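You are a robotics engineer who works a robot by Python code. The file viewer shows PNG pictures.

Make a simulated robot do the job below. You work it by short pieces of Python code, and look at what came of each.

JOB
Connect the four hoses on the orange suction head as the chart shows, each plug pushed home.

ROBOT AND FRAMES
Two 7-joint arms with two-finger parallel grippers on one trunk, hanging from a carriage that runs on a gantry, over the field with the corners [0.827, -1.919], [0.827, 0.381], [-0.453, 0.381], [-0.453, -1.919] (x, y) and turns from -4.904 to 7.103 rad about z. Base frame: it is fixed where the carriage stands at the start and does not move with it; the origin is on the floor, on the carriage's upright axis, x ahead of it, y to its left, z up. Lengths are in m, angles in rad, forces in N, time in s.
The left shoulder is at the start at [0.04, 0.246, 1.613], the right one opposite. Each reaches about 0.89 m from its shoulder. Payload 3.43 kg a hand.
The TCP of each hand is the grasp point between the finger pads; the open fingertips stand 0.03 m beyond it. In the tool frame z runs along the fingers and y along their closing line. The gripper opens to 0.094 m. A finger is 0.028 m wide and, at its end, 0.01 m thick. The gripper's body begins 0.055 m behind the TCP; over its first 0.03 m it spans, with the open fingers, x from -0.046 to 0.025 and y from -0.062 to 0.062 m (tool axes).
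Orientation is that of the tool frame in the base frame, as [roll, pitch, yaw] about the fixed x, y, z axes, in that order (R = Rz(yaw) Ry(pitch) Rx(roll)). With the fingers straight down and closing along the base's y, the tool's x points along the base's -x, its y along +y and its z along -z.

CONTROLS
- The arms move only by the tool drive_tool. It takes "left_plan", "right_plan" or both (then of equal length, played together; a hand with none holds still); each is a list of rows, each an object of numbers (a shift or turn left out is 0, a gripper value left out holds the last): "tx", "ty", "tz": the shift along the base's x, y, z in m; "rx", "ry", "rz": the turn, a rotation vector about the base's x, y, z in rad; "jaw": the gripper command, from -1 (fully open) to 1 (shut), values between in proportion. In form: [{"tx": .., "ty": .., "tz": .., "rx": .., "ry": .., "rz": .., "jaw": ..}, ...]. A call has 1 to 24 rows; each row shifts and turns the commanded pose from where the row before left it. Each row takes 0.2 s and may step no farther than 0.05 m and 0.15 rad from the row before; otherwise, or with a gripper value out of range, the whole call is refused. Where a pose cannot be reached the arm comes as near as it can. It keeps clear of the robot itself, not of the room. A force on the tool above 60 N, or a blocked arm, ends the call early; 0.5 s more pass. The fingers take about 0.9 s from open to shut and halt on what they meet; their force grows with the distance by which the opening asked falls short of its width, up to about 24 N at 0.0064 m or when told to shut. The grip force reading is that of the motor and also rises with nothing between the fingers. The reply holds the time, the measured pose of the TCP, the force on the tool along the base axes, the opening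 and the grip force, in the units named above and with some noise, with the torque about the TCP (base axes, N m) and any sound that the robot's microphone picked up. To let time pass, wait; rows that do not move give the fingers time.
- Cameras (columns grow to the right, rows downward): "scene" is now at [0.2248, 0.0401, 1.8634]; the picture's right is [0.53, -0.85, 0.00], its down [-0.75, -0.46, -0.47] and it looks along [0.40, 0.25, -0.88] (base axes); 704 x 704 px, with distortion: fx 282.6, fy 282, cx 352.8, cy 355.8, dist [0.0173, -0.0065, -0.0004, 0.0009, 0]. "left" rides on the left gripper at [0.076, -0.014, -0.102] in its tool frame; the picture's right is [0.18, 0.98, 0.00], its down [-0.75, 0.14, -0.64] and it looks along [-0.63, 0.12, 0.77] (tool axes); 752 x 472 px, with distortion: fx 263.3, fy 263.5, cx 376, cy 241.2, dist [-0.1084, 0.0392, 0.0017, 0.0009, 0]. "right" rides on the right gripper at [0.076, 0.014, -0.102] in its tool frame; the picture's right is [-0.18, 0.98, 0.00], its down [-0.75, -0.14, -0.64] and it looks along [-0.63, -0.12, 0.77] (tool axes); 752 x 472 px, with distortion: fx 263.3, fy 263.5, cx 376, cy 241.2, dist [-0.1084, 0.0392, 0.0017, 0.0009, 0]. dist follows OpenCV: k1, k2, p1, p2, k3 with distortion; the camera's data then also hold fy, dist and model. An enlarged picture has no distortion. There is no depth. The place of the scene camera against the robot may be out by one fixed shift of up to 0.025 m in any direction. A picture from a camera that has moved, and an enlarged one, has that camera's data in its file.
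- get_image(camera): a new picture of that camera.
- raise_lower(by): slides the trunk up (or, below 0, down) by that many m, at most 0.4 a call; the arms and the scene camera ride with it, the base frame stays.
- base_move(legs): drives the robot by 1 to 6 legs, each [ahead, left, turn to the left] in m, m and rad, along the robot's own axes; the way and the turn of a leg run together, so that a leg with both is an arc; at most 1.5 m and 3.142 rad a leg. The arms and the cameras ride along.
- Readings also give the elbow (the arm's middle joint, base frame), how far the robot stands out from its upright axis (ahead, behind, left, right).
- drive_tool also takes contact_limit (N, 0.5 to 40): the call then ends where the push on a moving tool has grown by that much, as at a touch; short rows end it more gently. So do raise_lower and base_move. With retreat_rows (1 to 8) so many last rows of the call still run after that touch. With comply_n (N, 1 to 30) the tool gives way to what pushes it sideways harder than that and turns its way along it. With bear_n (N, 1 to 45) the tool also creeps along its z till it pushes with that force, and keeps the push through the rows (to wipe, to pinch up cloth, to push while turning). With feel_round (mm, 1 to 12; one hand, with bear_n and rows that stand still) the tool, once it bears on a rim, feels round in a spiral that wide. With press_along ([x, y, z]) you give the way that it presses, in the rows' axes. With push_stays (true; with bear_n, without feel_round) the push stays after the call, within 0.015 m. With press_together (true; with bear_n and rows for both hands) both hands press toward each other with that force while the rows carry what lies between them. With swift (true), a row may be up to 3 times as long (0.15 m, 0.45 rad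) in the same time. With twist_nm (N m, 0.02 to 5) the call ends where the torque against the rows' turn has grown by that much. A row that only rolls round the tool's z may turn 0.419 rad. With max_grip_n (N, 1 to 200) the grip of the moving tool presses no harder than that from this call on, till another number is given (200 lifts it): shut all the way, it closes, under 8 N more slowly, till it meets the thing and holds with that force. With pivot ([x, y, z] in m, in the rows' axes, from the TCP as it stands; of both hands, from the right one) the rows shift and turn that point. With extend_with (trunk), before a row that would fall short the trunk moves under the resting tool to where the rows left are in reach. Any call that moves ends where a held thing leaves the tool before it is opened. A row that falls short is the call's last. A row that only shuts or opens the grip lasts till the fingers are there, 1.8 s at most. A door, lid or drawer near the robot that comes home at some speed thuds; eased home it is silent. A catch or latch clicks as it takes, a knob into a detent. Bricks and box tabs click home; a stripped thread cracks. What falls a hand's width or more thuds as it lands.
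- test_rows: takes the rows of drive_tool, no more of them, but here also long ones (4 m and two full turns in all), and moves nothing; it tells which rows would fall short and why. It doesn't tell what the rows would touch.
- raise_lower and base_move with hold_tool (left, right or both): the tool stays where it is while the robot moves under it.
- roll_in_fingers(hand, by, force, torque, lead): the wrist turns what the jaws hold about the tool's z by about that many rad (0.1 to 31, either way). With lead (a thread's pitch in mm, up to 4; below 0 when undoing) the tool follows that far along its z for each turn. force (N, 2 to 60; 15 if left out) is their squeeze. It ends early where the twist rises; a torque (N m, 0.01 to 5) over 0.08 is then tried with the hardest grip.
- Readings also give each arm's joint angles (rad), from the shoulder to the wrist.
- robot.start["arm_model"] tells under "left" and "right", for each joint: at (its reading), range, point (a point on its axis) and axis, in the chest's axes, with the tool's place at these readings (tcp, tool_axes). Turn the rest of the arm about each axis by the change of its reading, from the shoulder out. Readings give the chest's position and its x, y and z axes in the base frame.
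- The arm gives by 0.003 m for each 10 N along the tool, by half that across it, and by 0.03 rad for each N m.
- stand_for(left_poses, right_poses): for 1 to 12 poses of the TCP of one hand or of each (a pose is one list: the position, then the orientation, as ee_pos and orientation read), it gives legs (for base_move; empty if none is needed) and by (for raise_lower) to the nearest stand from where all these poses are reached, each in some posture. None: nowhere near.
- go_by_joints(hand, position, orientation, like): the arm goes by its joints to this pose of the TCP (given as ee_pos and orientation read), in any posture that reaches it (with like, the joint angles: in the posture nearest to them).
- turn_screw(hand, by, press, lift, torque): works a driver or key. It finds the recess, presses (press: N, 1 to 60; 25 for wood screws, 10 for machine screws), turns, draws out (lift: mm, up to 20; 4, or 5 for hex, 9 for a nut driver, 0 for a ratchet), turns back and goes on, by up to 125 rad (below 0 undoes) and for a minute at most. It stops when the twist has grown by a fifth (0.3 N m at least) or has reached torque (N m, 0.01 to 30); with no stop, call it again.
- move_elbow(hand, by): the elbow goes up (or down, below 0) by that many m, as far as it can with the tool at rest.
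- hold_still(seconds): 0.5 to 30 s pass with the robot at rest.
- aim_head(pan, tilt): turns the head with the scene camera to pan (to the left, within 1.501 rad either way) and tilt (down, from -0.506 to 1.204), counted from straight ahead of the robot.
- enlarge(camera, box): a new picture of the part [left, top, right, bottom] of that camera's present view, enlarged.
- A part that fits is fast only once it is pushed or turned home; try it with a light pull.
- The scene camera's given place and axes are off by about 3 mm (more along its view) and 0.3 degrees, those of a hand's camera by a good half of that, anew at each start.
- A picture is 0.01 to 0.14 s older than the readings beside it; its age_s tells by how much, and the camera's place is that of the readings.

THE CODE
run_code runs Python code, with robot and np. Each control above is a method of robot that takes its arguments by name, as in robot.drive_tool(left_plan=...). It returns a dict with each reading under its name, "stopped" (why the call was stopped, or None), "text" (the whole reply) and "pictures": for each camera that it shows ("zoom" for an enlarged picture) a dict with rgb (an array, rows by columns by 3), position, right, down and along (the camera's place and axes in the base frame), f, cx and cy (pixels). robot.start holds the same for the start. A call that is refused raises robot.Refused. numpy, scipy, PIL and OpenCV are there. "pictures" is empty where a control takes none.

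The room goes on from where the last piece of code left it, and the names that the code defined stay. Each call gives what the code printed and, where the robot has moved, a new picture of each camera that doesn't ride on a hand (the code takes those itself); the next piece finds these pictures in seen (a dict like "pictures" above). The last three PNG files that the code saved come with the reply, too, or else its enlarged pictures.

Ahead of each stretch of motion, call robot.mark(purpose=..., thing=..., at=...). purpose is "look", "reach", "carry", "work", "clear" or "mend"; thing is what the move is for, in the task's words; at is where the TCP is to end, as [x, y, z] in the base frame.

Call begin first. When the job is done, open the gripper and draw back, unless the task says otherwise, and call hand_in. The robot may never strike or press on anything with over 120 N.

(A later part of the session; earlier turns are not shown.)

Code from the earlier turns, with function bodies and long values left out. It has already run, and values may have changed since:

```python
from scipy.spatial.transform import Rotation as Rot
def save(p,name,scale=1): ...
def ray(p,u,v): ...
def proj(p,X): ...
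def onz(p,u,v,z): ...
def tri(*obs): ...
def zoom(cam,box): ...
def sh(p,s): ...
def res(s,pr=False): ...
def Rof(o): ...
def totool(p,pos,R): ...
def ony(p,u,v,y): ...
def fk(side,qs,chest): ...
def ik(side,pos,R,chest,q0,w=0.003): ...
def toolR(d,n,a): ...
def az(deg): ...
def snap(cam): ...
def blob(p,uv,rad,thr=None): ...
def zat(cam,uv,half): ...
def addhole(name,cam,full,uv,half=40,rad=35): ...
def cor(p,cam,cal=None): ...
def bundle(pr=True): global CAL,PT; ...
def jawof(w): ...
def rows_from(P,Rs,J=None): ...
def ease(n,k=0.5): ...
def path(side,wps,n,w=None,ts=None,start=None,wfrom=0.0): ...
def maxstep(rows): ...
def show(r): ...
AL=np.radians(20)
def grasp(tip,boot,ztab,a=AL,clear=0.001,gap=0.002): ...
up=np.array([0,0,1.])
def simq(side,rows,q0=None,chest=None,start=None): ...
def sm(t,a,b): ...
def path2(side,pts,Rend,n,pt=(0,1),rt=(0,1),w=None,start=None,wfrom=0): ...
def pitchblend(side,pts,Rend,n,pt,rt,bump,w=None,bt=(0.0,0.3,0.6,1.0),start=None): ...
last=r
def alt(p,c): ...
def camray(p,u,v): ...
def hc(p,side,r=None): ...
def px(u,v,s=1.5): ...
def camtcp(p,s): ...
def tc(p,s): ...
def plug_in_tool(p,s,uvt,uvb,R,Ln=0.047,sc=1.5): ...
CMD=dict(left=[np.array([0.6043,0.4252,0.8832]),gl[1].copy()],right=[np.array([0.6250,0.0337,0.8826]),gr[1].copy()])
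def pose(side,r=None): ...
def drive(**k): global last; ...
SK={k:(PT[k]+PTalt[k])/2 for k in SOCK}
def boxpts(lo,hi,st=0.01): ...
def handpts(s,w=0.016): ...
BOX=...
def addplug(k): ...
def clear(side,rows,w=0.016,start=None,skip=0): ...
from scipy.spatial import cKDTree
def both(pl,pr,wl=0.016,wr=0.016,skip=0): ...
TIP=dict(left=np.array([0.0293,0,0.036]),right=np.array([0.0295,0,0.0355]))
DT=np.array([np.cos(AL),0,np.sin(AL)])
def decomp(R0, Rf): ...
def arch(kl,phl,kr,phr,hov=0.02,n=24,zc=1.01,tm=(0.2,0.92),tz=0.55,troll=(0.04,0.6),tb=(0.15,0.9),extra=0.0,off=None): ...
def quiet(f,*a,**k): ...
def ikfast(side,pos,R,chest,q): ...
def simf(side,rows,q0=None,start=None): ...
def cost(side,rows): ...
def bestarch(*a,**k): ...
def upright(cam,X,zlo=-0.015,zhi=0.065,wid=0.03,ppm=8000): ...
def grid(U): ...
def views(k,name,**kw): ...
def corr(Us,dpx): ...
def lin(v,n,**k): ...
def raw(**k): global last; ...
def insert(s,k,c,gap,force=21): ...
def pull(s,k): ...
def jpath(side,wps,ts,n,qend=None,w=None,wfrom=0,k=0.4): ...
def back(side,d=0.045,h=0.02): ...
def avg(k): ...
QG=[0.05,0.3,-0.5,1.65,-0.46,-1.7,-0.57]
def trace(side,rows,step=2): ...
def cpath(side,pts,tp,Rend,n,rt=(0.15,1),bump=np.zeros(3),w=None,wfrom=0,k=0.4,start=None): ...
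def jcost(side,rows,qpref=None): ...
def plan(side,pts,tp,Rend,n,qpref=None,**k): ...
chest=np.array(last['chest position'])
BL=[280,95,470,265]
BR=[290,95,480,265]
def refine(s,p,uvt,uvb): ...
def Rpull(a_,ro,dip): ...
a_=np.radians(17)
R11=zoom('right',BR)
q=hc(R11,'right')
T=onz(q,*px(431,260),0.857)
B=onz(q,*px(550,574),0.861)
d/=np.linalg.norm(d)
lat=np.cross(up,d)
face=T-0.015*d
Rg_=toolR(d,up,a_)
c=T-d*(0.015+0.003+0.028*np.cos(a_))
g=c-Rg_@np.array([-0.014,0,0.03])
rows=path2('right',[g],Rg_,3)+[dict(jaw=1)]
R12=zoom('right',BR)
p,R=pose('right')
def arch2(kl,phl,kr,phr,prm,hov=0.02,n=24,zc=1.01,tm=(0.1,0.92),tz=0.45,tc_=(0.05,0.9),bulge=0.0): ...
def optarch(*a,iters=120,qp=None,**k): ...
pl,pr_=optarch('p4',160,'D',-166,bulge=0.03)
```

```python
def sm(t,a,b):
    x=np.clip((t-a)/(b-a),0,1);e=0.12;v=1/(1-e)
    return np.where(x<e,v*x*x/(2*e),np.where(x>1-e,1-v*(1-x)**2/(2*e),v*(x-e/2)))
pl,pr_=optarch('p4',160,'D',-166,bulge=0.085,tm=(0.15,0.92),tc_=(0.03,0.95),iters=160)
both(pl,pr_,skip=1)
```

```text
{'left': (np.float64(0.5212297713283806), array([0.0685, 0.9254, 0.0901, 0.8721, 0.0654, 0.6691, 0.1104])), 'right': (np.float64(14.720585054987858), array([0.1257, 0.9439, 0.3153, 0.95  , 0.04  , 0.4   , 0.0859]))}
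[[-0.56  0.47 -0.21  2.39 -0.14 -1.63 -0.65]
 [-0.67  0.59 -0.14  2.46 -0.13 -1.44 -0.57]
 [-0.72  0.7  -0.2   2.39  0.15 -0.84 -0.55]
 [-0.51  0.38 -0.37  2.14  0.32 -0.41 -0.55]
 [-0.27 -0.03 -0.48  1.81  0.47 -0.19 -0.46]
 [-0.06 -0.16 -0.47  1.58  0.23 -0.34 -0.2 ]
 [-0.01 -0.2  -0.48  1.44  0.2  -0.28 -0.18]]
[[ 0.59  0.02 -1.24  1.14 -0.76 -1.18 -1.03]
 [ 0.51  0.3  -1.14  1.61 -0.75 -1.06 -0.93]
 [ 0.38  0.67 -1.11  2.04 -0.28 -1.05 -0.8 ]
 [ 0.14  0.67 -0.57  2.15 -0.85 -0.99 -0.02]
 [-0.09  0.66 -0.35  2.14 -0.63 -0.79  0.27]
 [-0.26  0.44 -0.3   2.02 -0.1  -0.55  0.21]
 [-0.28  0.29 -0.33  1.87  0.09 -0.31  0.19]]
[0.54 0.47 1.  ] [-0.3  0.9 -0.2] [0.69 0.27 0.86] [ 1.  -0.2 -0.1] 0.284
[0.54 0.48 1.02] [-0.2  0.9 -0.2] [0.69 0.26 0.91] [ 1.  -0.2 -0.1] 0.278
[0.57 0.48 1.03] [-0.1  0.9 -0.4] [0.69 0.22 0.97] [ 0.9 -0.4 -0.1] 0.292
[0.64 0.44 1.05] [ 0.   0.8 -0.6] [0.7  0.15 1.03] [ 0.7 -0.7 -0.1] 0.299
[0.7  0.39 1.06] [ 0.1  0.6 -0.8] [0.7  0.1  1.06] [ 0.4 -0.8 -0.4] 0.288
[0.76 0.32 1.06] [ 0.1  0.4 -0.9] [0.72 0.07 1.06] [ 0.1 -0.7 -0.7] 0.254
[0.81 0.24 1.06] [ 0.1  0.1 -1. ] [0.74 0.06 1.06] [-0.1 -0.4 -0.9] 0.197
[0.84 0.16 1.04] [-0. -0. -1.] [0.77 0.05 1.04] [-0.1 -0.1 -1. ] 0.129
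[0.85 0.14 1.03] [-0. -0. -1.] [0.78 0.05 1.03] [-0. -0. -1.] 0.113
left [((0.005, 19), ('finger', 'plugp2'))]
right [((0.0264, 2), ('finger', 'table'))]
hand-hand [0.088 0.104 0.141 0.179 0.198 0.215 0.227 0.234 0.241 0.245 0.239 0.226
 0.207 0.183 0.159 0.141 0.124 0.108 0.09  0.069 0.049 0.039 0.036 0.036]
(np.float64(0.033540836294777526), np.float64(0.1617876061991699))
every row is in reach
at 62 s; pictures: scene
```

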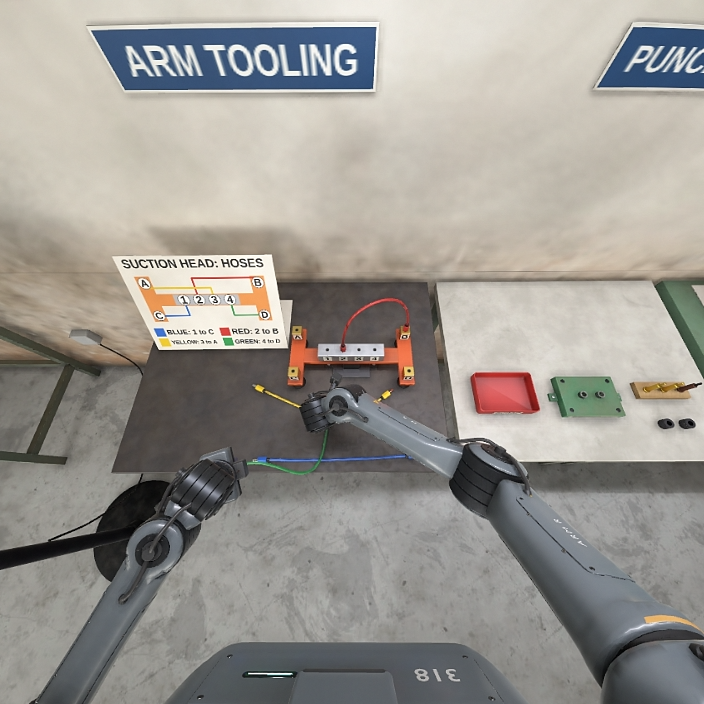

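```python
def addshift(rows,vec,a,b,c,e):
    t=np.linspace(0,1,len(rows)+1);w=np.diff(sm(t,a,b)-sm(t,c,e))
    return [{**r,'tx':r['tx']+vec[0]*x,'ty':r['ty']+vec[1]*x,'tz':r['tz']+vec[2]*x} for r,x in zip(rows,w)]
pl,pr_=optarch('p4',160,'D',-166,n=28,bulge=0.075,tm=(0.1,0.9),tc_=(0.03,0.88),iters=140)
pl=addshift(pl,[-0.04,0,0],0.35,0.68,0.76,0.97);pr_=addshift(pr_,[-0.02,-0.01,0],0.35,0.68,0.76,0.97)
a=clear('left',pl,skip=1);b=clear('right',pr_,skip=1);print(np.round([cKDTree(x).query(y)[0].min() for x,y in zip(a,b)],3),maxstep(pl),maxstep(pr_))
t=robot.test_rows(left_plan=pl[:24],right_plan=pr_[:24])['text'];print(t)
print(np.round(simf('left',pl)[0][::4],2),np.round(simf('right',pr_)[0][::4],2))
if t.startswith('every') and maxstep(pr_)[1]<0.15:
    robot.mark(purpose='carry',thing='green hose to port 4 and socket D',at=list(SK['p4']+[-0.02,0.01,0.06]))
    drive(left_plan=pl[:18],right_plan=pr_[:18])
```

```text
{'left': (np.float64(0.275512627760639), array([0.1158, 0.8868, 0.0903, 0.9266, 0.0566, 0.8909, 0.006 ])), 'right': (np.float64(0.5580839284447255), array([0.0491, 0.9385, 0.1886, 0.9432, 0.0726, 0.4778, 0.071 ]))}
[[-0.56  0.47 -0.21  2.39 -0.14 -1.63 -0.65]
 [-0.59  0.5  -0.17  2.43 -0.13 -1.58 -0.62]
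 [-0.59  0.65 -0.19  2.41 -0.08 -1.15 -0.47]
 [-0.47  0.54 -0.24  2.27 -0.06 -0.81 -0.43]
 [-0.28  0.32 -0.36  2.03  0.   -0.55 -0.4 ]
 [-0.13  0.05 -0.45  1.77  0.11 -0.39 -0.34]
 [-0.03 -0.21 -0.47  1.5   0.2  -0.31 -0.25]
 [-0.02 -0.22 -0.45  1.45  0.18 -0.28 -0.21]]
[[ 0.59  0.02 -1.24  1.14 -0.76 -1.18 -1.03]
 [ 0.48  0.13 -1.04  1.45 -0.9  -1.29 -0.9 ]
 [ 0.23  0.35 -0.68  1.86 -0.95 -1.21 -0.64]
 [ 0.    0.28 -0.19  2.08 -1.22 -1.06 -0.21]
 [-0.16  0.22 -0.    2.11 -1.07 -0.93 -0.05]
 [-0.28  0.06  0.08  2.08 -0.75 -0.78 -0.07]
 [-0.33 -0.16  0.1   1.94 -0.4  -0.49 -0.17]
 [-0.34 -0.2   0.11  1.86 -0.35 -0.34 -0.18]]
[0.54 0.47 1.  ] [-0.3  0.9 -0.2] [0.69 0.27 0.86] [ 1.  -0.2 -0.1] 0.284
[0.54 0.47 1.01] [-0.3  0.9 -0.2] [0.69 0.27 0.9 ] [ 1.  -0.2 -0.1] 0.277
[0.57 0.47 1.03] [-0.2  0.9 -0.3] [0.69 0.22 0.95] [ 0.9 -0.5 -0.1] 0.286
[0.63 0.44 1.04] [-0.   0.9 -0.5] [0.7  0.16 1.01] [ 0.7 -0.7 -0.2] 0.291
[0.68 0.4  1.06] [ 0.1  0.7 -0.7] [0.7  0.12 1.05] [ 0.5 -0.7 -0.5] 0.284
[0.74 0.35 1.06] [ 0.1  0.6 -0.8] [0.71 0.09 1.06] [ 0.2 -0.7 -0.7] 0.26
[0.79 0.28 1.06] [ 0.1  0.4 -0.9] [0.72 0.07 1.06] [ 0.  -0.6 -0.8] 0.218
[0.82 0.21 1.06] [ 0.1  0.2 -1. ] [0.75 0.07 1.06] [-0.1 -0.3 -0.9] 0.161
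[0.84 0.15 1.05] [ 0.  0. -1.] [0.78 0.05 1.05] [-0.  -0.1 -1. ] 0.115
[0.85 0.14 1.03] [-0. -0. -1.] [0.78 0.05 1.03] [-0. -0. -1.] 0.113
left []
right [((0.0217, 2), ('finger', 'table'))]
[0.088 0.089 0.1   0.125 0.154 0.184 0.201 0.219 0.234 0.247 0.25  0.247
 0.237 0.225 0.211 0.195 0.177 0.157 0.136 0.112 0.088 0.062 0.043 0.034
 0.033 0.035 0.036 0.036] (np.float64(0.028816138595955956), np.float64(0.0991166706095028)) (np.float64(0.02828805306260562), np.float64(0.14774737949568048))
every row is in reach
[[-0.56  0.47 -0.21  2.39 -0.14 -1.63 -0.65]
 [-0.59  0.5  -0.17  2.43 -0.13 -1.58 -0.62]
 [-0.59  0.65 -0.19  2.41 -0.08 -1.15 -0.47]
 [-0.5   0.55 -0.24  2.29 -0.04 -0.8  -0.45]
 [-0.36  0.34 -0.36  2.09  0.04 -0.53 -0.43]
 [-0.24  0.07 -0.47  1.86  0.14 -0.38 -0.38]
 [-0.09 -0.2  -0.49  1.56  0.21 -0.3  -0.28]
 [-0.02 -0.23 -0.45  1.45  0.18 -0.28 -0.22]] [[ 0.59  0.02 -1.24  1.14 -0.76 -1.18 -1.03]
 [ 0.48  0.13 -1.04  1.45 -0.9  -1.29 -0.9 ]
 [ 0.23  0.35 -0.68  1.86 -0.95 -1.21 -0.64]
 [-0.01  0.29 -0.19  2.1  -1.22 -1.06 -0.21]
 [-0.2   0.23  0.02  2.15 -1.08 -0.91 -0.04]
 [-0.34  0.06  0.12  2.13 -0.78 -0.75 -0.05]
 [-0.36 -0.17  0.12  1.97 -0.43 -0.49 -0.17]
 [-0.33 -0.22  0.13  1.86 -0.37 -0.35 -0.19]]
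t 66.1 stopped None
left [0.7268 0.2979 1.0517] [2.298 0.968 1.853] F [-0.3, 0.1, 0.6] T [0.01, 0.03, -0.01] w 0.0156 23.2
right [0.6872 0.0456 1.0636] [-2.65   0.703 -1.862] F [-1.3, 0.0, -0.3] T [0.02, 0.03, -0.01] w 0.0151 24.3
  > left joints allow a turn about the tool's z of: [3.142, -1.745]
  > right joints allow a turn about the tool's z of: [1.396, -3.491]
  > stops so far: 1
left read-cmd [-1.2  0.9 -1.3] [ 0.009 -0.002  0.002]
right read-cmd [-0.3 -1.   0.7] [ 0.005 -0.004 -0.001]
at 66 s; pictures: scene
```

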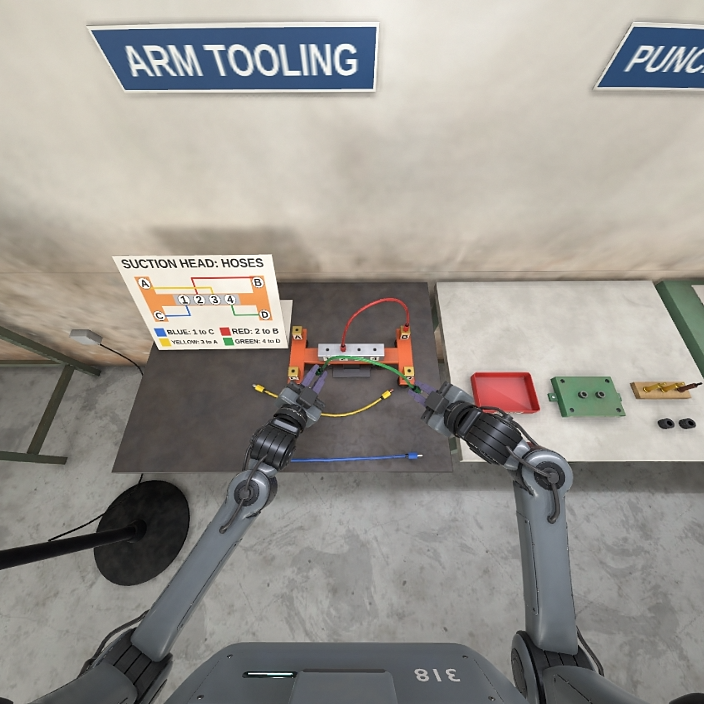

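```python
t=robot.test_rows(left_plan=pl[18:],right_plan=pr_[18:])['text'];print(t);assert t.startswith('every')
drive(left_plan=pl[18:],right_plan=pr_[18:])
U4=views('p4','a.png');UD=views('D','b.png');save(zoom('scene',[290,270,450,430]),'c.png')
```

```text
every row is in reach
t 68.7 stopped None
left [0.8218 0.1526 1.0228] [3.131 1.217 2.787] F [0.1, -0.3, -0.4] T [0.0, -0.02, -0.02] w 0.0156 23.7
right [0.7562 0.0439 1.0263] [-3.135  1.224 -2.889] F [-0.2, 0.0, -1.2] T [0.01, 0.02, -0.05] w 0.0151 24.2
  > left joints allow a turn about the tool's z of: [5.061, 0.0]
  > right joints allow a turn about the tool's z of: [0.175, -3.665]
  > stops so far: 1
left read-cmd [-1.2  0.6 -0.4] [0.005 0.003 0.004]
right read-cmd [-0.9 -1.6  1.8] [-0.002 -0.003  0.002]
at 69 s; pictures: scene, a.png, b.png, c.png
```

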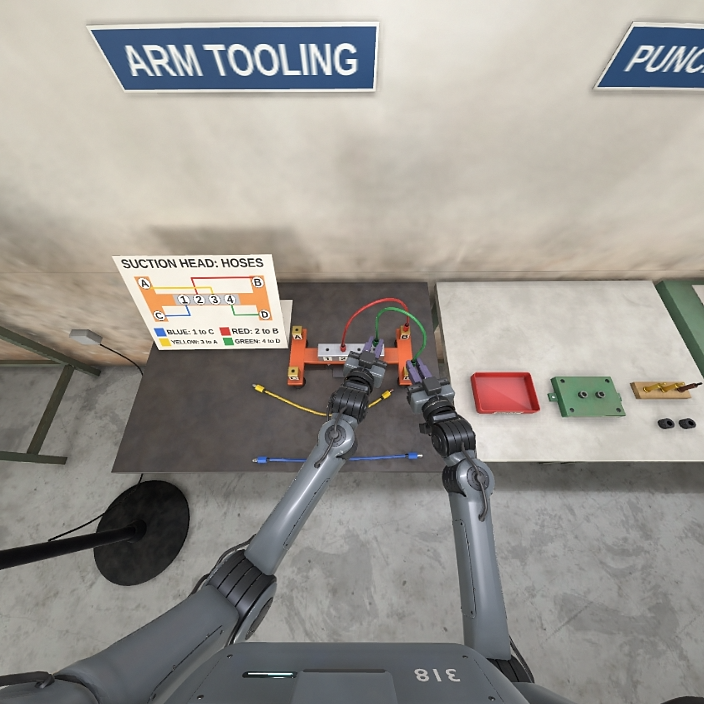

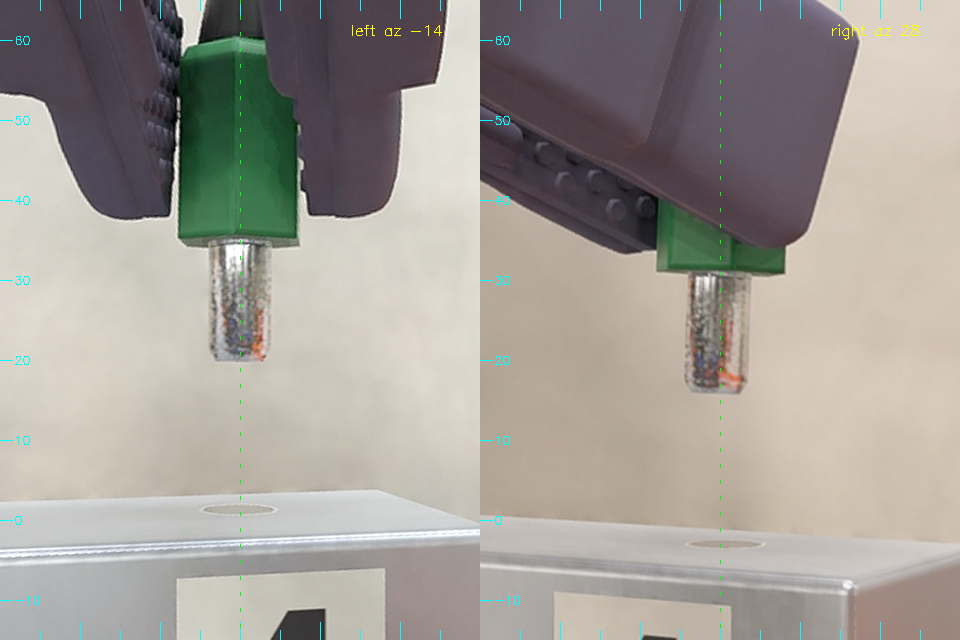

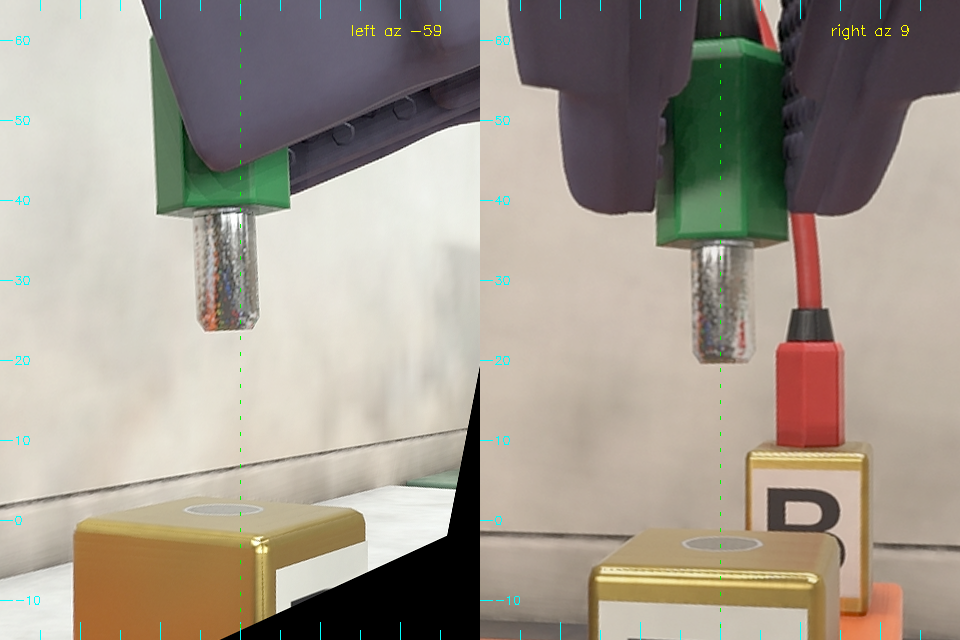

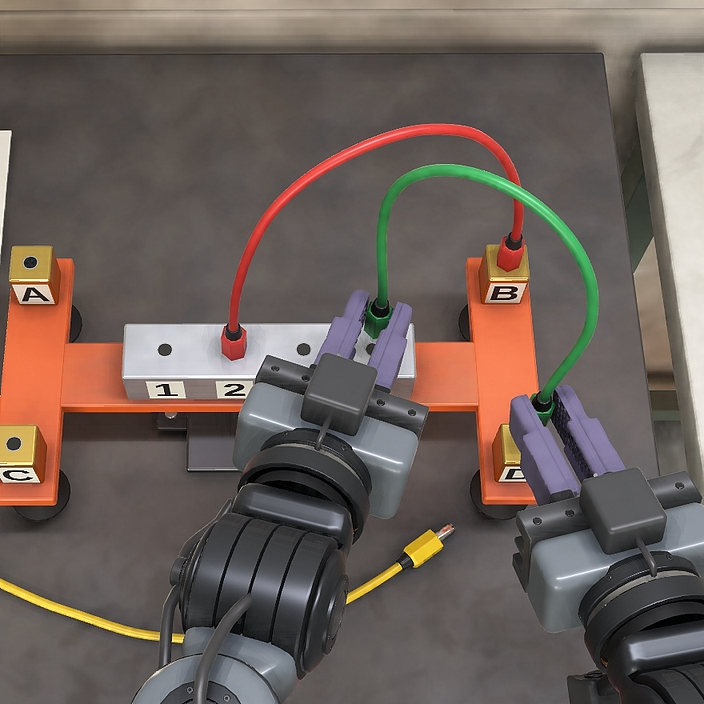

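```python
def down(s,c,gap,eps,to=0.003,n=4):
    p,R=pose(s);nh=-R[:,2].copy();nh[2]=0;nh/=np.linalg.norm(nh)
    Rn=Rot.from_rotvec(np.cross(nh,-up)*np.radians(eps)).as_matrix()@R
    tip=p+R@TIP[s]+c-(gap-to)*up
    return path2(s,[tip-Rn@TIP[s]],Rn,n)
cl=corr(U4,[-1,10.5]);cr=corr(UD,[-5,-2.5]);print(cl,cr)
robot.mark(purpose='carry',thing='green plugs to port 4 and socket D',at=list(CMD['left'][0]+cl-0.016*up))
drive(left_plan=down('left',cl,0.0188,2.8,0.004),right_plan=down('right',cr,0.0225,2.0,0.004))
U4=views('p4','a.png',zlo=-0.02,zhi=0.04);UD=views('D','b.png',zlo=-0.02,zhi=0.04)
```

```text
[ 0.002  -0.0004  0.    ] [0.0005 0.0004 0.    ]
t 69.9 stopped None
left [0.821  0.1522 1.0048] [-3.139  1.273  2.793] F [0.3, 0.4, -0.8] T [-0.01, -0.01, 0.04] w 0.0156 24.1
right [0.7563 0.0454 1.0067] [-3.139  1.256 -2.894] F [0.8, -0.4, -0.5] T [-0.02, 0.02, -0.01] w 0.0151 23.3
  > left joints allow a turn about the tool's z of: [4.887, 0.0]
  > right joints allow a turn about the tool's z of: [0.175, -3.665]
  > stops so far: 1
left read-cmd [-2.1 -0.1 -2.4] [-0.002 -0.002 -0.002]
right read-cmd [ 0.1 -0.2  1.6] [-0.001  0.     0.001]
at 70 s; pictures: scene, a.png, b.png
```

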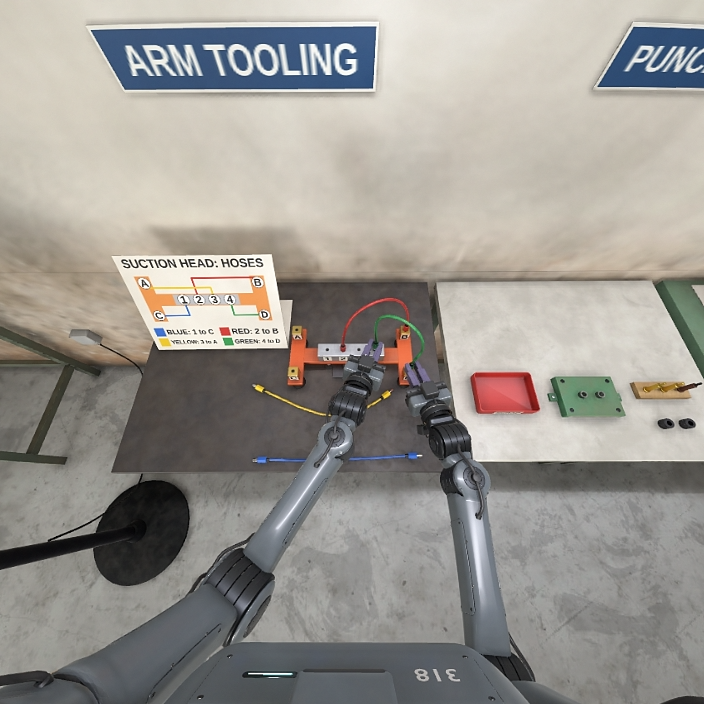

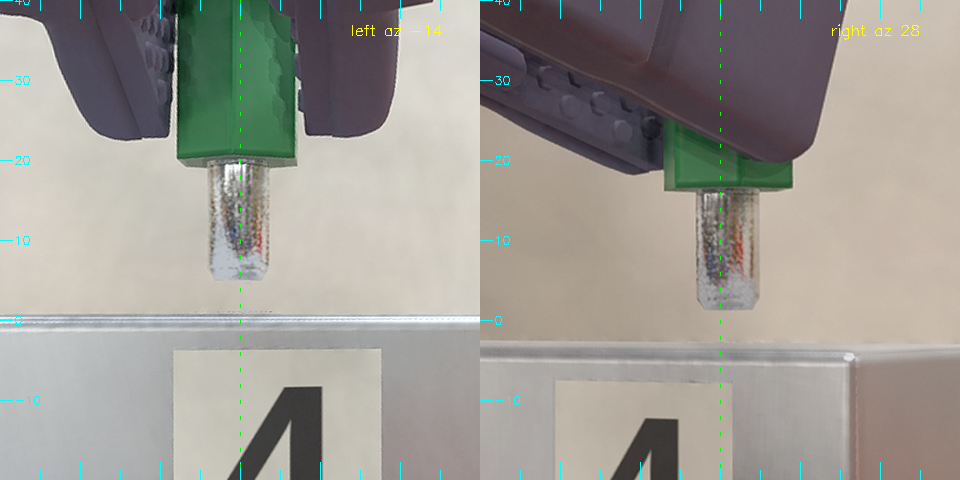

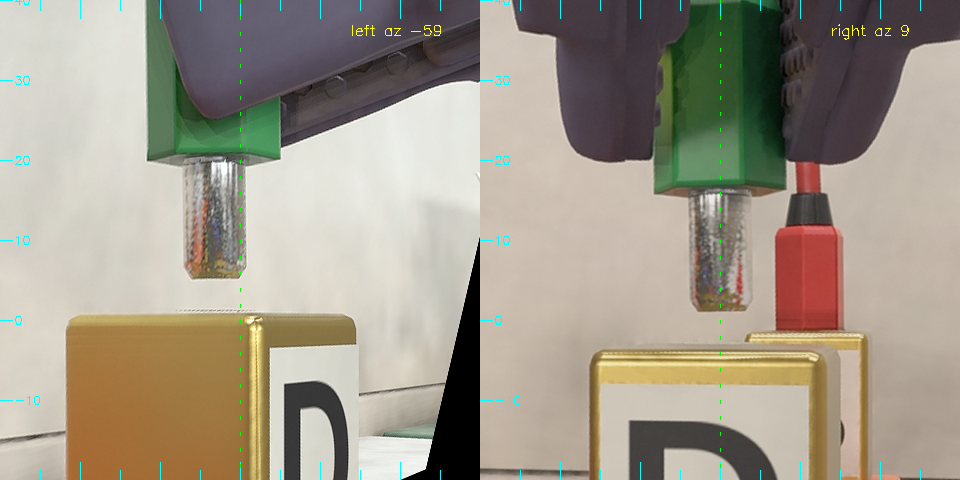

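```python
cl=corr(U4,[-4,-1]);cr=corr(UD,[-1,0]);print(cl,cr)
ok=insert('left','p4',cl,0.004)
if ok: pull('left','p4')
U4=views('p4','a.png',zlo=-0.02,zhi=0.04)
```

```text
[0.0005 0.0004 0.    ] [0.0001 0.     0.    ]
t 72.1 stopped stopped in row 8 (left hand): the force on the tool changed by as much as was asked; the commanded pose now lies on the row's line, as far along as the tool got
left [0.8216 0.1535 0.9912] [-3.131  1.273  2.802] F [0.8, -0.1, -1.1] T [-0.02, 0.01, 0.03] w 0.0156 24.2
right [0.7565 0.0453 1.0071] [-3.138  1.255 -2.893] F [-0.7, -0.4, 0.4] T [0.01, 0.02, 0.01] w 0.0151 23.7
  > left joints allow a turn about the tool's z of: [4.887, 0.0]
  > stops so far: 1
  > stopped in row 8 (left hand): the force on the tool changed by as much as was asked; the commanded pose now lies on the row's line, as far along as the tool got
IN BY 0.012
t 73.2 stopped None
left [0.8215 0.1522 0.9862] [3.127 1.29  2.779] F [-6.3, 2.6, 16.3] T [-0.09, -0.2, 0.0] w 0.0156 23.4
right [0.7565 0.0459 1.0069] [-3.14   1.255 -2.893] F [-0.7, -0.2, 0.5] T [-0.03, 0.04, 0.02] w 0.0151 24.3
  > left joints allow a turn about the tool's z of: [4.887, 0.0]
  > heard: snap
  > stops so far: 1
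IN BY 0.017
t 74.3 stopped None
left [0.8229 0.1522 0.986 ] [3.122 1.269 2.771] F [2.5, -1.3, -5.6] T [-0.06, 0.05, -0.07] w 0.0156 24.2
right [0.7573 0.0452 1.0063] [-3.139  1.256 -2.892] F [-0.2, -0.5, -0.3] T [0.0, 0.04, 0.0] w 0.015 23.5
  > left joints allow a turn about the tool's z of: [4.887, 0.0]
  > stops so far: 1
PULL [2.5, -1.3, -5.6] rose -0.0002
at 74 s; pictures: scene, a.png
```

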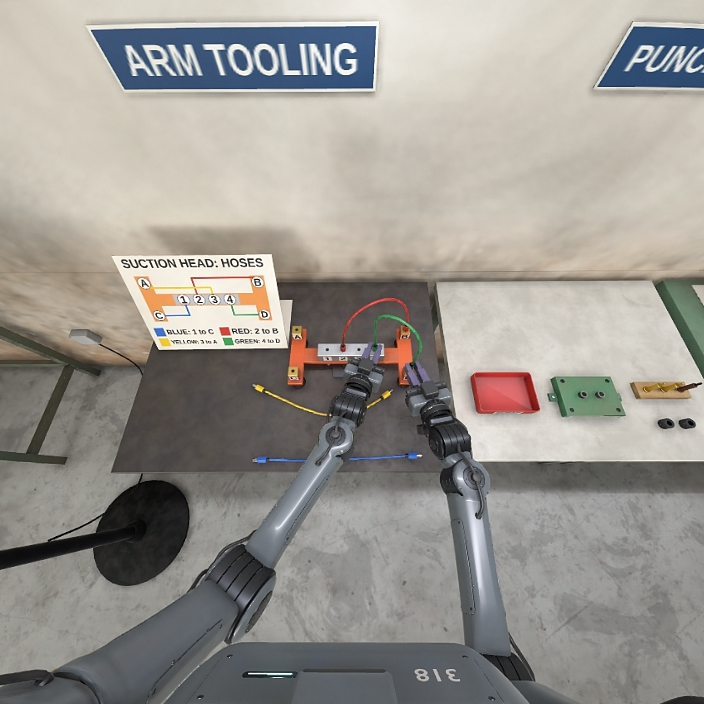

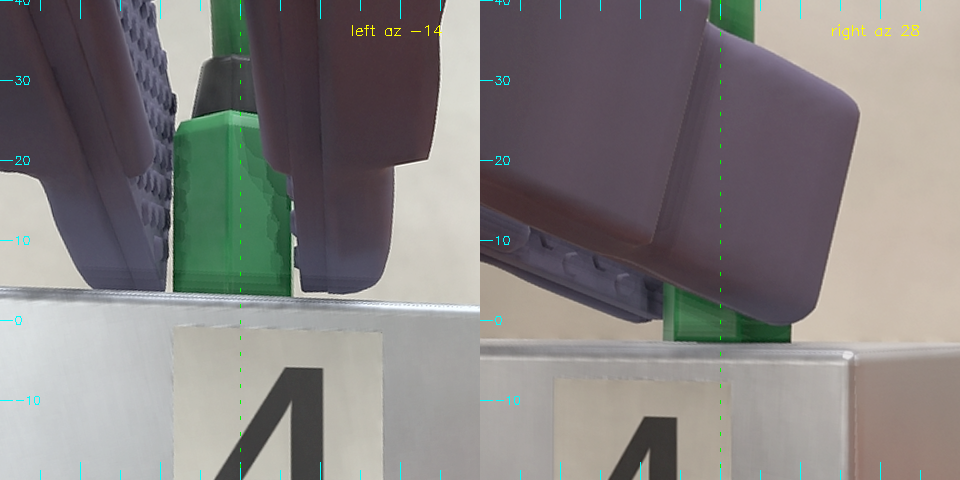

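```python
def release(s,k,w=0.034):
    robot.mark(purpose='clear',thing='plug in '+k.replace('p','port '),at=list(CMD[s][0]))
    raw(**{s+'_plan':[dict(tz=-0.003),dict(jaw=jawof(w))]});addplug(k)
release('left','p4')
ok=insert('right','D',cr,0.004)
if ok: pull('right','D')
UD=views('D','a.png',zlo=-0.02,zhi=0.04)
```

```text
t 75.2 stopped None
left [0.8214 0.153  0.9875] [3.123 1.268 2.775] F [-1.4, 0.2, 0.4] T [0.01, -0.01, 0.0] w 0.0336 0.0
right [0.7573 0.0454 1.006 ] [-3.139  1.256 -2.892] F [-1.1, 0.8, 0.4] T [0.0, 0.0, 0.0] w 0.015 24.2
  > left joints allow a turn about the tool's z of: [4.887, 0.0]
  > stops so far: 1
t 77.5 stopped stopped in row 8 (right hand): the force on the tool changed by as much as was asked; the commanded pose now lies on the row's line, as far along as the tool got
left [0.8214 0.1529 0.9872] [3.124 1.267 2.774] F [0.4, -0.6, 0.5] T [-0.04, 0.02, -0.02] w 0.0336 0.0
right [0.7578 0.0456 0.9924] [ 3.139  1.258 -2.895] F [0.8, 1.1, 0.2] T [0.01, -0.04, 0.01] w 0.0145 24.2
  > right joints allow a turn about the tool's z of: [0.175, -3.665]
  > stops so far: 1
  > stopped in row 8 (right hand): the force on the tool changed by as much as was asked; the commanded pose now lies on the row's line, as far along as the tool got
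IN BY 0.0087
t 78.5 stopped None
left [0.8216 0.1525 0.9871] [3.125 1.268 2.775] F [0.3, -0.1, 0.4] T [0.03, -0.04, 0.01] w 0.0336 0.1
right [0.7564 0.045  0.9881] [-3.141  1.279 -2.892] F [-4.1, 0.4, 15.4] T [0.15, -0.31, -0.03] w 0.0145 23.7
  > right joints allow a turn about the tool's z of: [0.175, -3.665]
  > heard: snap
  > stops so far: 1
IN BY 0.013
t 79.6 stopped None
left [0.8215 0.153  0.9875] [3.123 1.269 2.773] F [1.0, -1.3, 0.1] T [0.0, 0.0, 0.0] w 0.0336 0.1
right [0.7574 0.0444 0.9882] [-3.141  1.249 -2.895] F [3.3, 0.1, -4.6] T [0.02, -0.06, -0.04] w 0.0145 23.9
  > right joints allow a turn about the tool's z of: [0.175, -3.665]
  > stops so far: 1
PULL [3.3, 0.1, -4.6] rose 0.0001
at 80 s; pictures: scene, a.png
```

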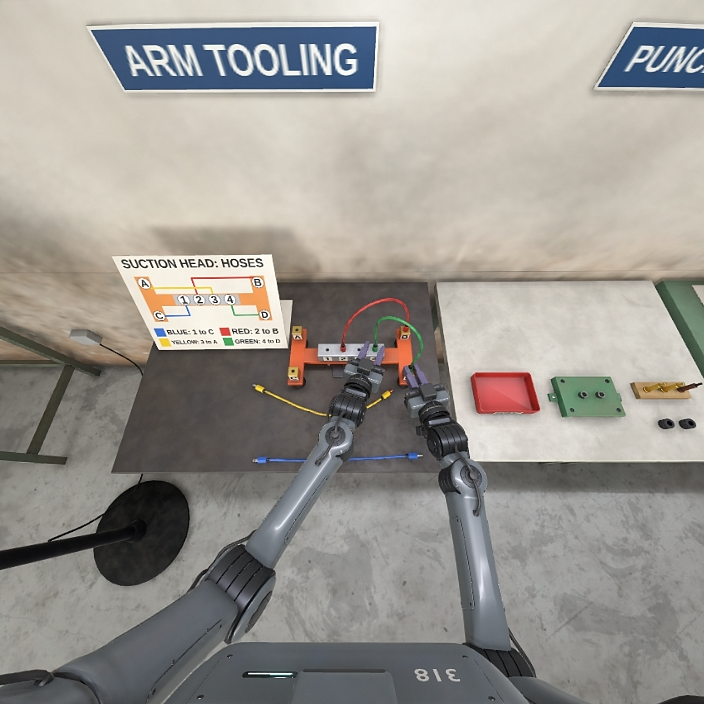

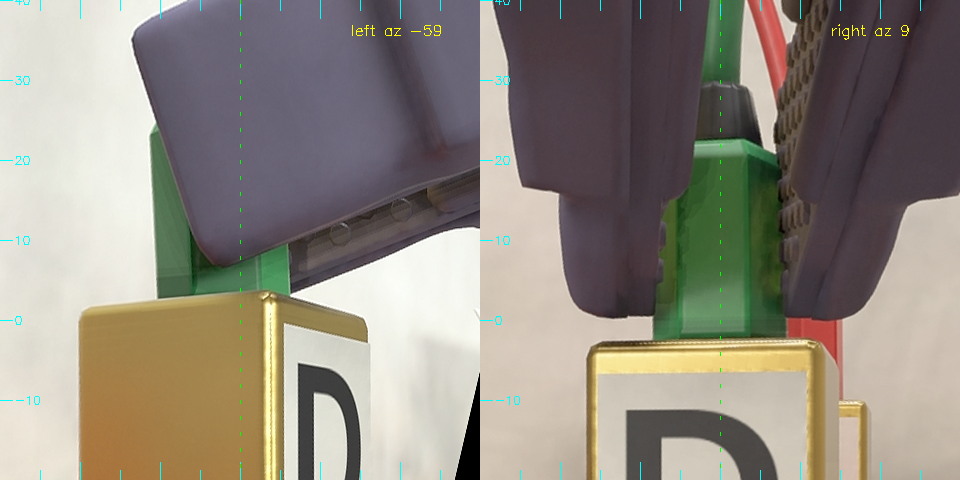

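```python
Sy=zoom('scene',[235,340,415,480]);save(Sy,'a.png',1.5)
```

```text
at 80 s; pictures: a.png
```

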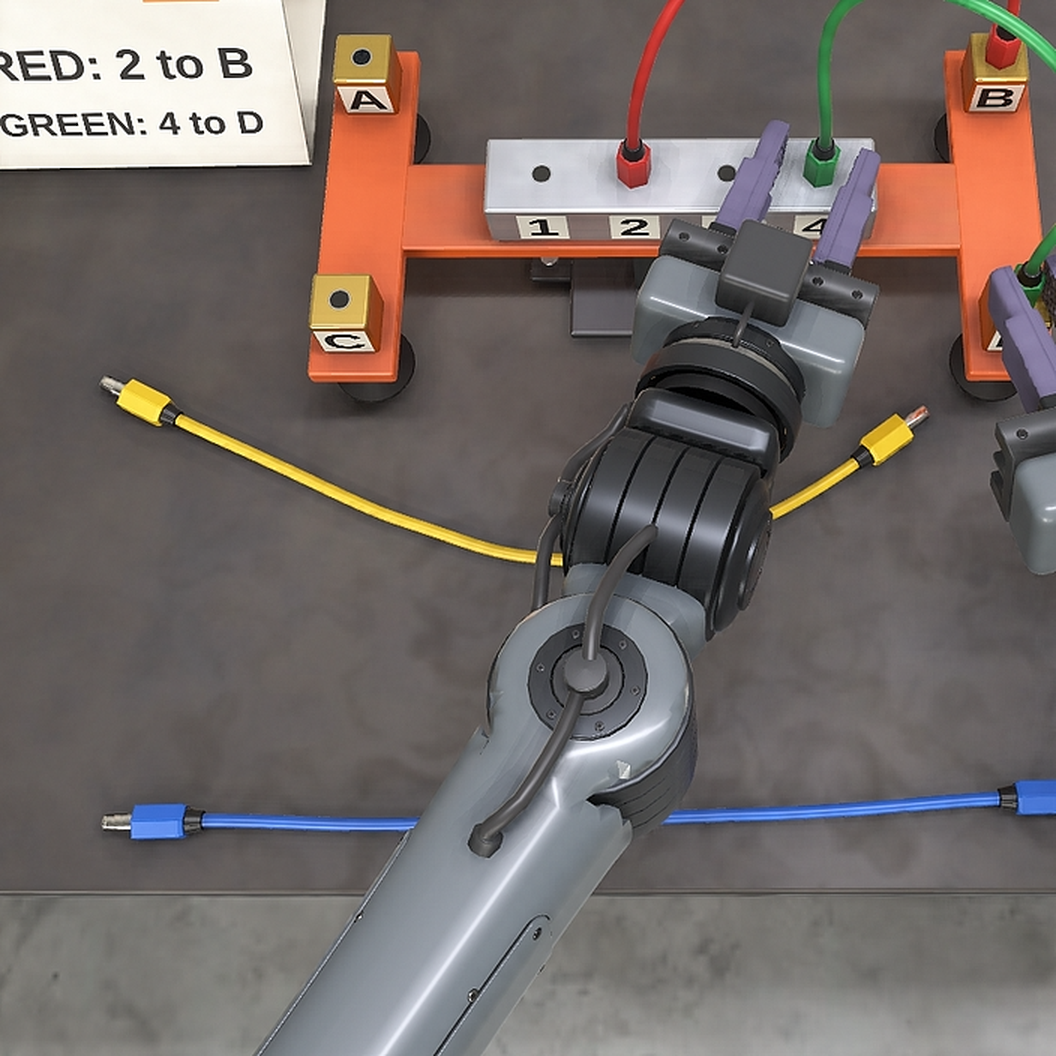

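```python
sy=cor(Sy,'scene');OFF=np.array([0.0016,0.0012,0])
def spt(p,u,v,z=0.862): return onz(p,*px(u,v),z)+OFF
YL=spt(sy,102,381),spt(sy,178,420);YR=spt(sy,926,411),spt(sy,856,462);print(YL,YR)
def handpts(s,w=0.016):
    sg=-1 if s=='left' else 1
    return {'finger':np.vstack([boxpts([-0.014,w/2,0.01],[0.014,w/2+0.01,0.03],0.005),boxpts([-0.014,-w/2-0.01,0.01],[0.014,-w/2,0.03],0.005),boxpts([-0.014,w/2,-0.055],[0.014,w/2+0.018,0.01]),boxpts([-0.014,-w/2-0.018,-0.055],[0.014,-w/2,0.01])]),
       'body':np.vstack([boxpts([-0.028,-0.057,-0.13],[0.026,0.057,-0.055]),boxpts([-0.052,-0.02,-0.1],[-0.025,0.02,-0.055]),boxpts([-0.046,-0.046,-0.24],[0.046,0.046,-0.12],0.02)]),
       'cam':boxpts([0.055,sg*0.016-0.026,-0.135],[0.11,sg*0.016+0.026,-0.085])}
BOX['plugD']=(SK['D']-[0.015,0.02,0],SK['D']+[0.012,0.009,0.15]);BOX['plugp4']=(SK['p4']-[0.009,0.009,0],SK['p4']+[0.012,0.012,0.15]);BOX['plugp2']=(SK['p2']-[0.009,0.009,0],SK['p2']+[0.012,0.009,0.12])
gl=grasp(*YL,0.8495);gr=grasp(*YR,0.8495)
for s,g in(('left',gl),('right',gr)):
    print(s,g[0],np.degrees(np.arctan2(g[1][1,0],g[1][0,0])));clear(s,[{}],0.034,start=g)
    print(np.round(ik(s,g[0],g[1],chest,np.array(QG))[0],2))
```

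```text
(array([0.7765, 0.5155, 0.862 ]), array([0.7551, 0.4731, 0.862 ])) (array([0.758, 0.085, 0.862]), array([0.731 , 0.1225, 0.862 ]))
left [0.7586 0.4801 0.8835] 63.236563469853564
left [((0.0, 1), ('finger', 'table')), ((0.0162, 1), ('body', 'C')), ((0.0175, 1), ('body', 'armL'))]
[ 0.3   0.39 -0.55  1.32 -0.64 -1.35 -0.94]
right [0.7352 0.1167 0.8835] -54.28770674861198
right [((0.0, 1), ('cam', 'plugD')), ((0.0, 1), ('finger', 'table')), ((0.0295, 1), ('cam', 'D')), ((0.0295, 1), ('finger', 'armR'))]
[ 0.4   0.18 -0.86  1.26 -0.56 -1.44 -0.86]
at 80 s; pictures: none, as the robot has not moved
```

```python
def retreat(s): return [back(s,0.02,0.010)[0],back(s,0.04,0.02)[0],back(s,0.06,0.03)[0]]
pl=plan('left',retreat('left')+[np.array([0.70,0.33,1.02]),gl[0]+0.055*up],[0.06,0.12,0.18,0.55,1],gl[1],22,qpref=[0.3,0.39,-0.55,1.4,-0.64,-1.4,-0.94],rt=(0.12,0.97))
Rw=Rot.from_rotvec([0,-0.55,0]).as_matrix()@toolR(az(-125),up,0)
pr_=plan('right',retreat('right')[:2]+[np.array([0.67,0.06,0.99])],[0.12,0.24,1],Rw,22,rt=(0.25,1),qpref=[0,0.3,-0.5,1.7,-0.4,-1.2,-0.3])
both(pl,pr_,0.034,0.034)
```

```text
left cost 0.51 bump [ 0.1294 -0.0978  0.0839]
[[-0.03 -0.13 -0.54  1.41  0.22 -0.16 -0.11]
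 [-0.13  0.01 -0.62  1.71  0.27 -0.47 -0.34]
 [-0.16  0.27 -0.6   2.    0.22 -0.95 -0.61]
 [-0.12  0.27 -0.35  2.02 -0.24 -1.38 -0.78]
 [ 0.02  0.24 -0.25  1.79 -0.47 -1.57 -1.07]
 [ 0.2   0.32 -0.34  1.51 -0.54 -1.54 -1.19]]
right cost 0.53 bump [-0.0907  0.2139  0.1053]
[[-0.36 -0.13  0.07  1.77 -0.31 -0.19 -0.15]
 [-0.45 -0.13  0.08  1.88 -0.33 -0.2  -0.13]
 [-0.42 -0.02  0.02  2.03 -0.37 -0.72 -0.2 ]
 [-0.35  0.08 -0.09  2.08 -0.34 -1.08 -0.3 ]
 [-0.27  0.31 -0.37  2.08 -0.03 -1.2  -0.39]
 [-0.08  0.52 -0.74  2.05  0.31 -1.24 -0.39]]
left [((0.0046, 1), ('finger', 'plugp4')), ((0.0054, 1), ('finger', 'manif')), ((0.0264, 16), ('finger', 'C'))]
right [((0.0, 1), ('finger', 'plugD')), ((0.0024, 1), ('finger', 'D')), ((0.0285, 1), ('finger', 'armR'))]
hand-hand [0.042 0.048 0.053 0.057 0.063 0.07  0.084 0.105 0.131 0.158 0.182 0.2
 0.215 0.231 0.245 0.257 0.264 0.267 0.267 0.266 0.262 0.268]
(np.float64(0.029129165914701743), np.float64(0.14191479857995778))
every row is in reach
at 80 s; pictures: scene
```

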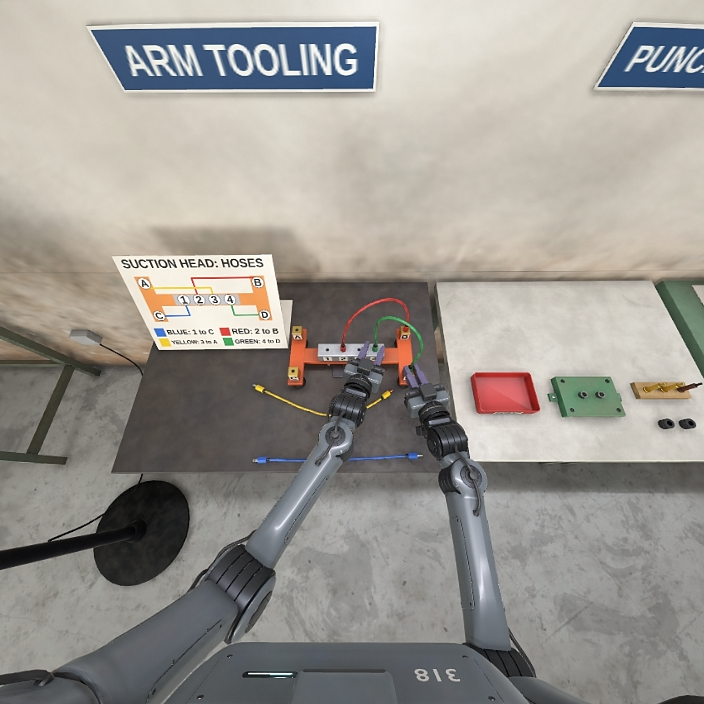

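```python
Rw=Rot.from_rotvec(az(-80)*0.35).as_matrix()@toolR(az(-80),up,0.1)
print(Rw[:,2])
pr_=plan('right',retreat('right')[:2]+[np.array([0.675,0.08,0.98])],[0.1,0.2,1],Rw,22,rt=(0.15,1),qpref=[0.1,0.3,-0.7,1.7,-0.45,-1.3,-0.6])
both(pl,pr_,0.034,0.034,skip=2)
t=robot.test_rows(left_plan=pl,right_plan=pr_)['text'];assert t.startswith('every') and maxstep(pr_)[1]<0.15 and jcost('right',pr_)<1
release('right','D')
BOX['plugD']=(SK['D']-[0.015,0.02,0],SK['D']+[0.012,0.009,0.15])
robot.mark(purpose='reach',thing='yellow hose plug',at=list(gl[0]))
drive(left_plan=pl,right_plan=pr_)
L13=zoom('left',BL);save(L13,'a.png',1.5);save(zoom('scene',[290,280,440,430]),'b.png')
```

```text
[ 0.3533 -0.0391 -0.9347]
right cost 0.22 bump [-0.0441  0.015   0.0619]
[[-0.36 -0.13  0.07  1.78 -0.32 -0.19 -0.15]
 [-0.44 -0.05  0.06  1.92 -0.37 -0.33 -0.19]
 [-0.4   0.13 -0.01  2.02 -0.47 -0.66 -0.32]
 [-0.3   0.24 -0.13  2.05 -0.53 -0.99 -0.46]
 [-0.16  0.32 -0.33  2.02 -0.51 -1.27 -0.58]
 [-0.01  0.35 -0.52  1.94 -0.51 -1.45 -0.62]]
left [((0.0157, 3), ('finger', 'plugp4')), ((0.0176, 3), ('finger', 'manif')), ((0.0264, 16), ('finger', 'C'))]
right [((0.0, 3), ('finger', 'plugD')), ((0.0121, 3), ('finger', 'D'))]
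hand-hand [0.042 0.048 0.055 0.061 0.067 0.074 0.088 0.11  0.136 0.165 0.193 0.208
 0.22  0.232 0.243 0.253 0.258 0.257 0.245 0.234 0.225 0.226]
(np.float64(0.029129165914701743), np.float64(0.14191479857995778))
every row is in reach
t 80.6 stopped None
left [0.8214 0.1529 0.9872] [3.123 1.267 2.772] F [-0.2, -0.1, 0.2] T [-0.03, -0.03, 0.0] w 0.0336 0.0
right [0.7574 0.0455 0.9873] [-3.132  1.259 -2.888] F [-0.5, -1.2, -0.4] T [-0.01, -0.03, 0.02] w 0.0345 0.0
  > right joints allow a turn about the tool's z of: [0.175, -3.665]
  > stops so far: 1
t 85.4 stopped None
left [0.7566 0.4818 0.9361] [-3.14  -0.354  1.096] F [-0.7, 0.2, -0.2] T [0.0, -0.02, -0.02] w 0.0336 0.1
right [0.6736 0.0819 0.9832] [-2.795 -0.095 -1.431] F [0.1, -0.4, 0.1] T [-0.05, -0.05, -0.01] w 0.0345 0.1
  > left joints allow a turn about the tool's z of: [3.142, -5.061]
  > right joints allow a turn about the tool's z of: [4.712, -4.363]
  > stops so far: 1
left read-cmd [-2.   1.7 -2.4] [ 0.005 -0.001 -0.007]
right read-cmd [-1.4  1.9  3.2] [-0.002  0.005 -0.001]
at 85 s; pictures: scene, a.png, b.png
```

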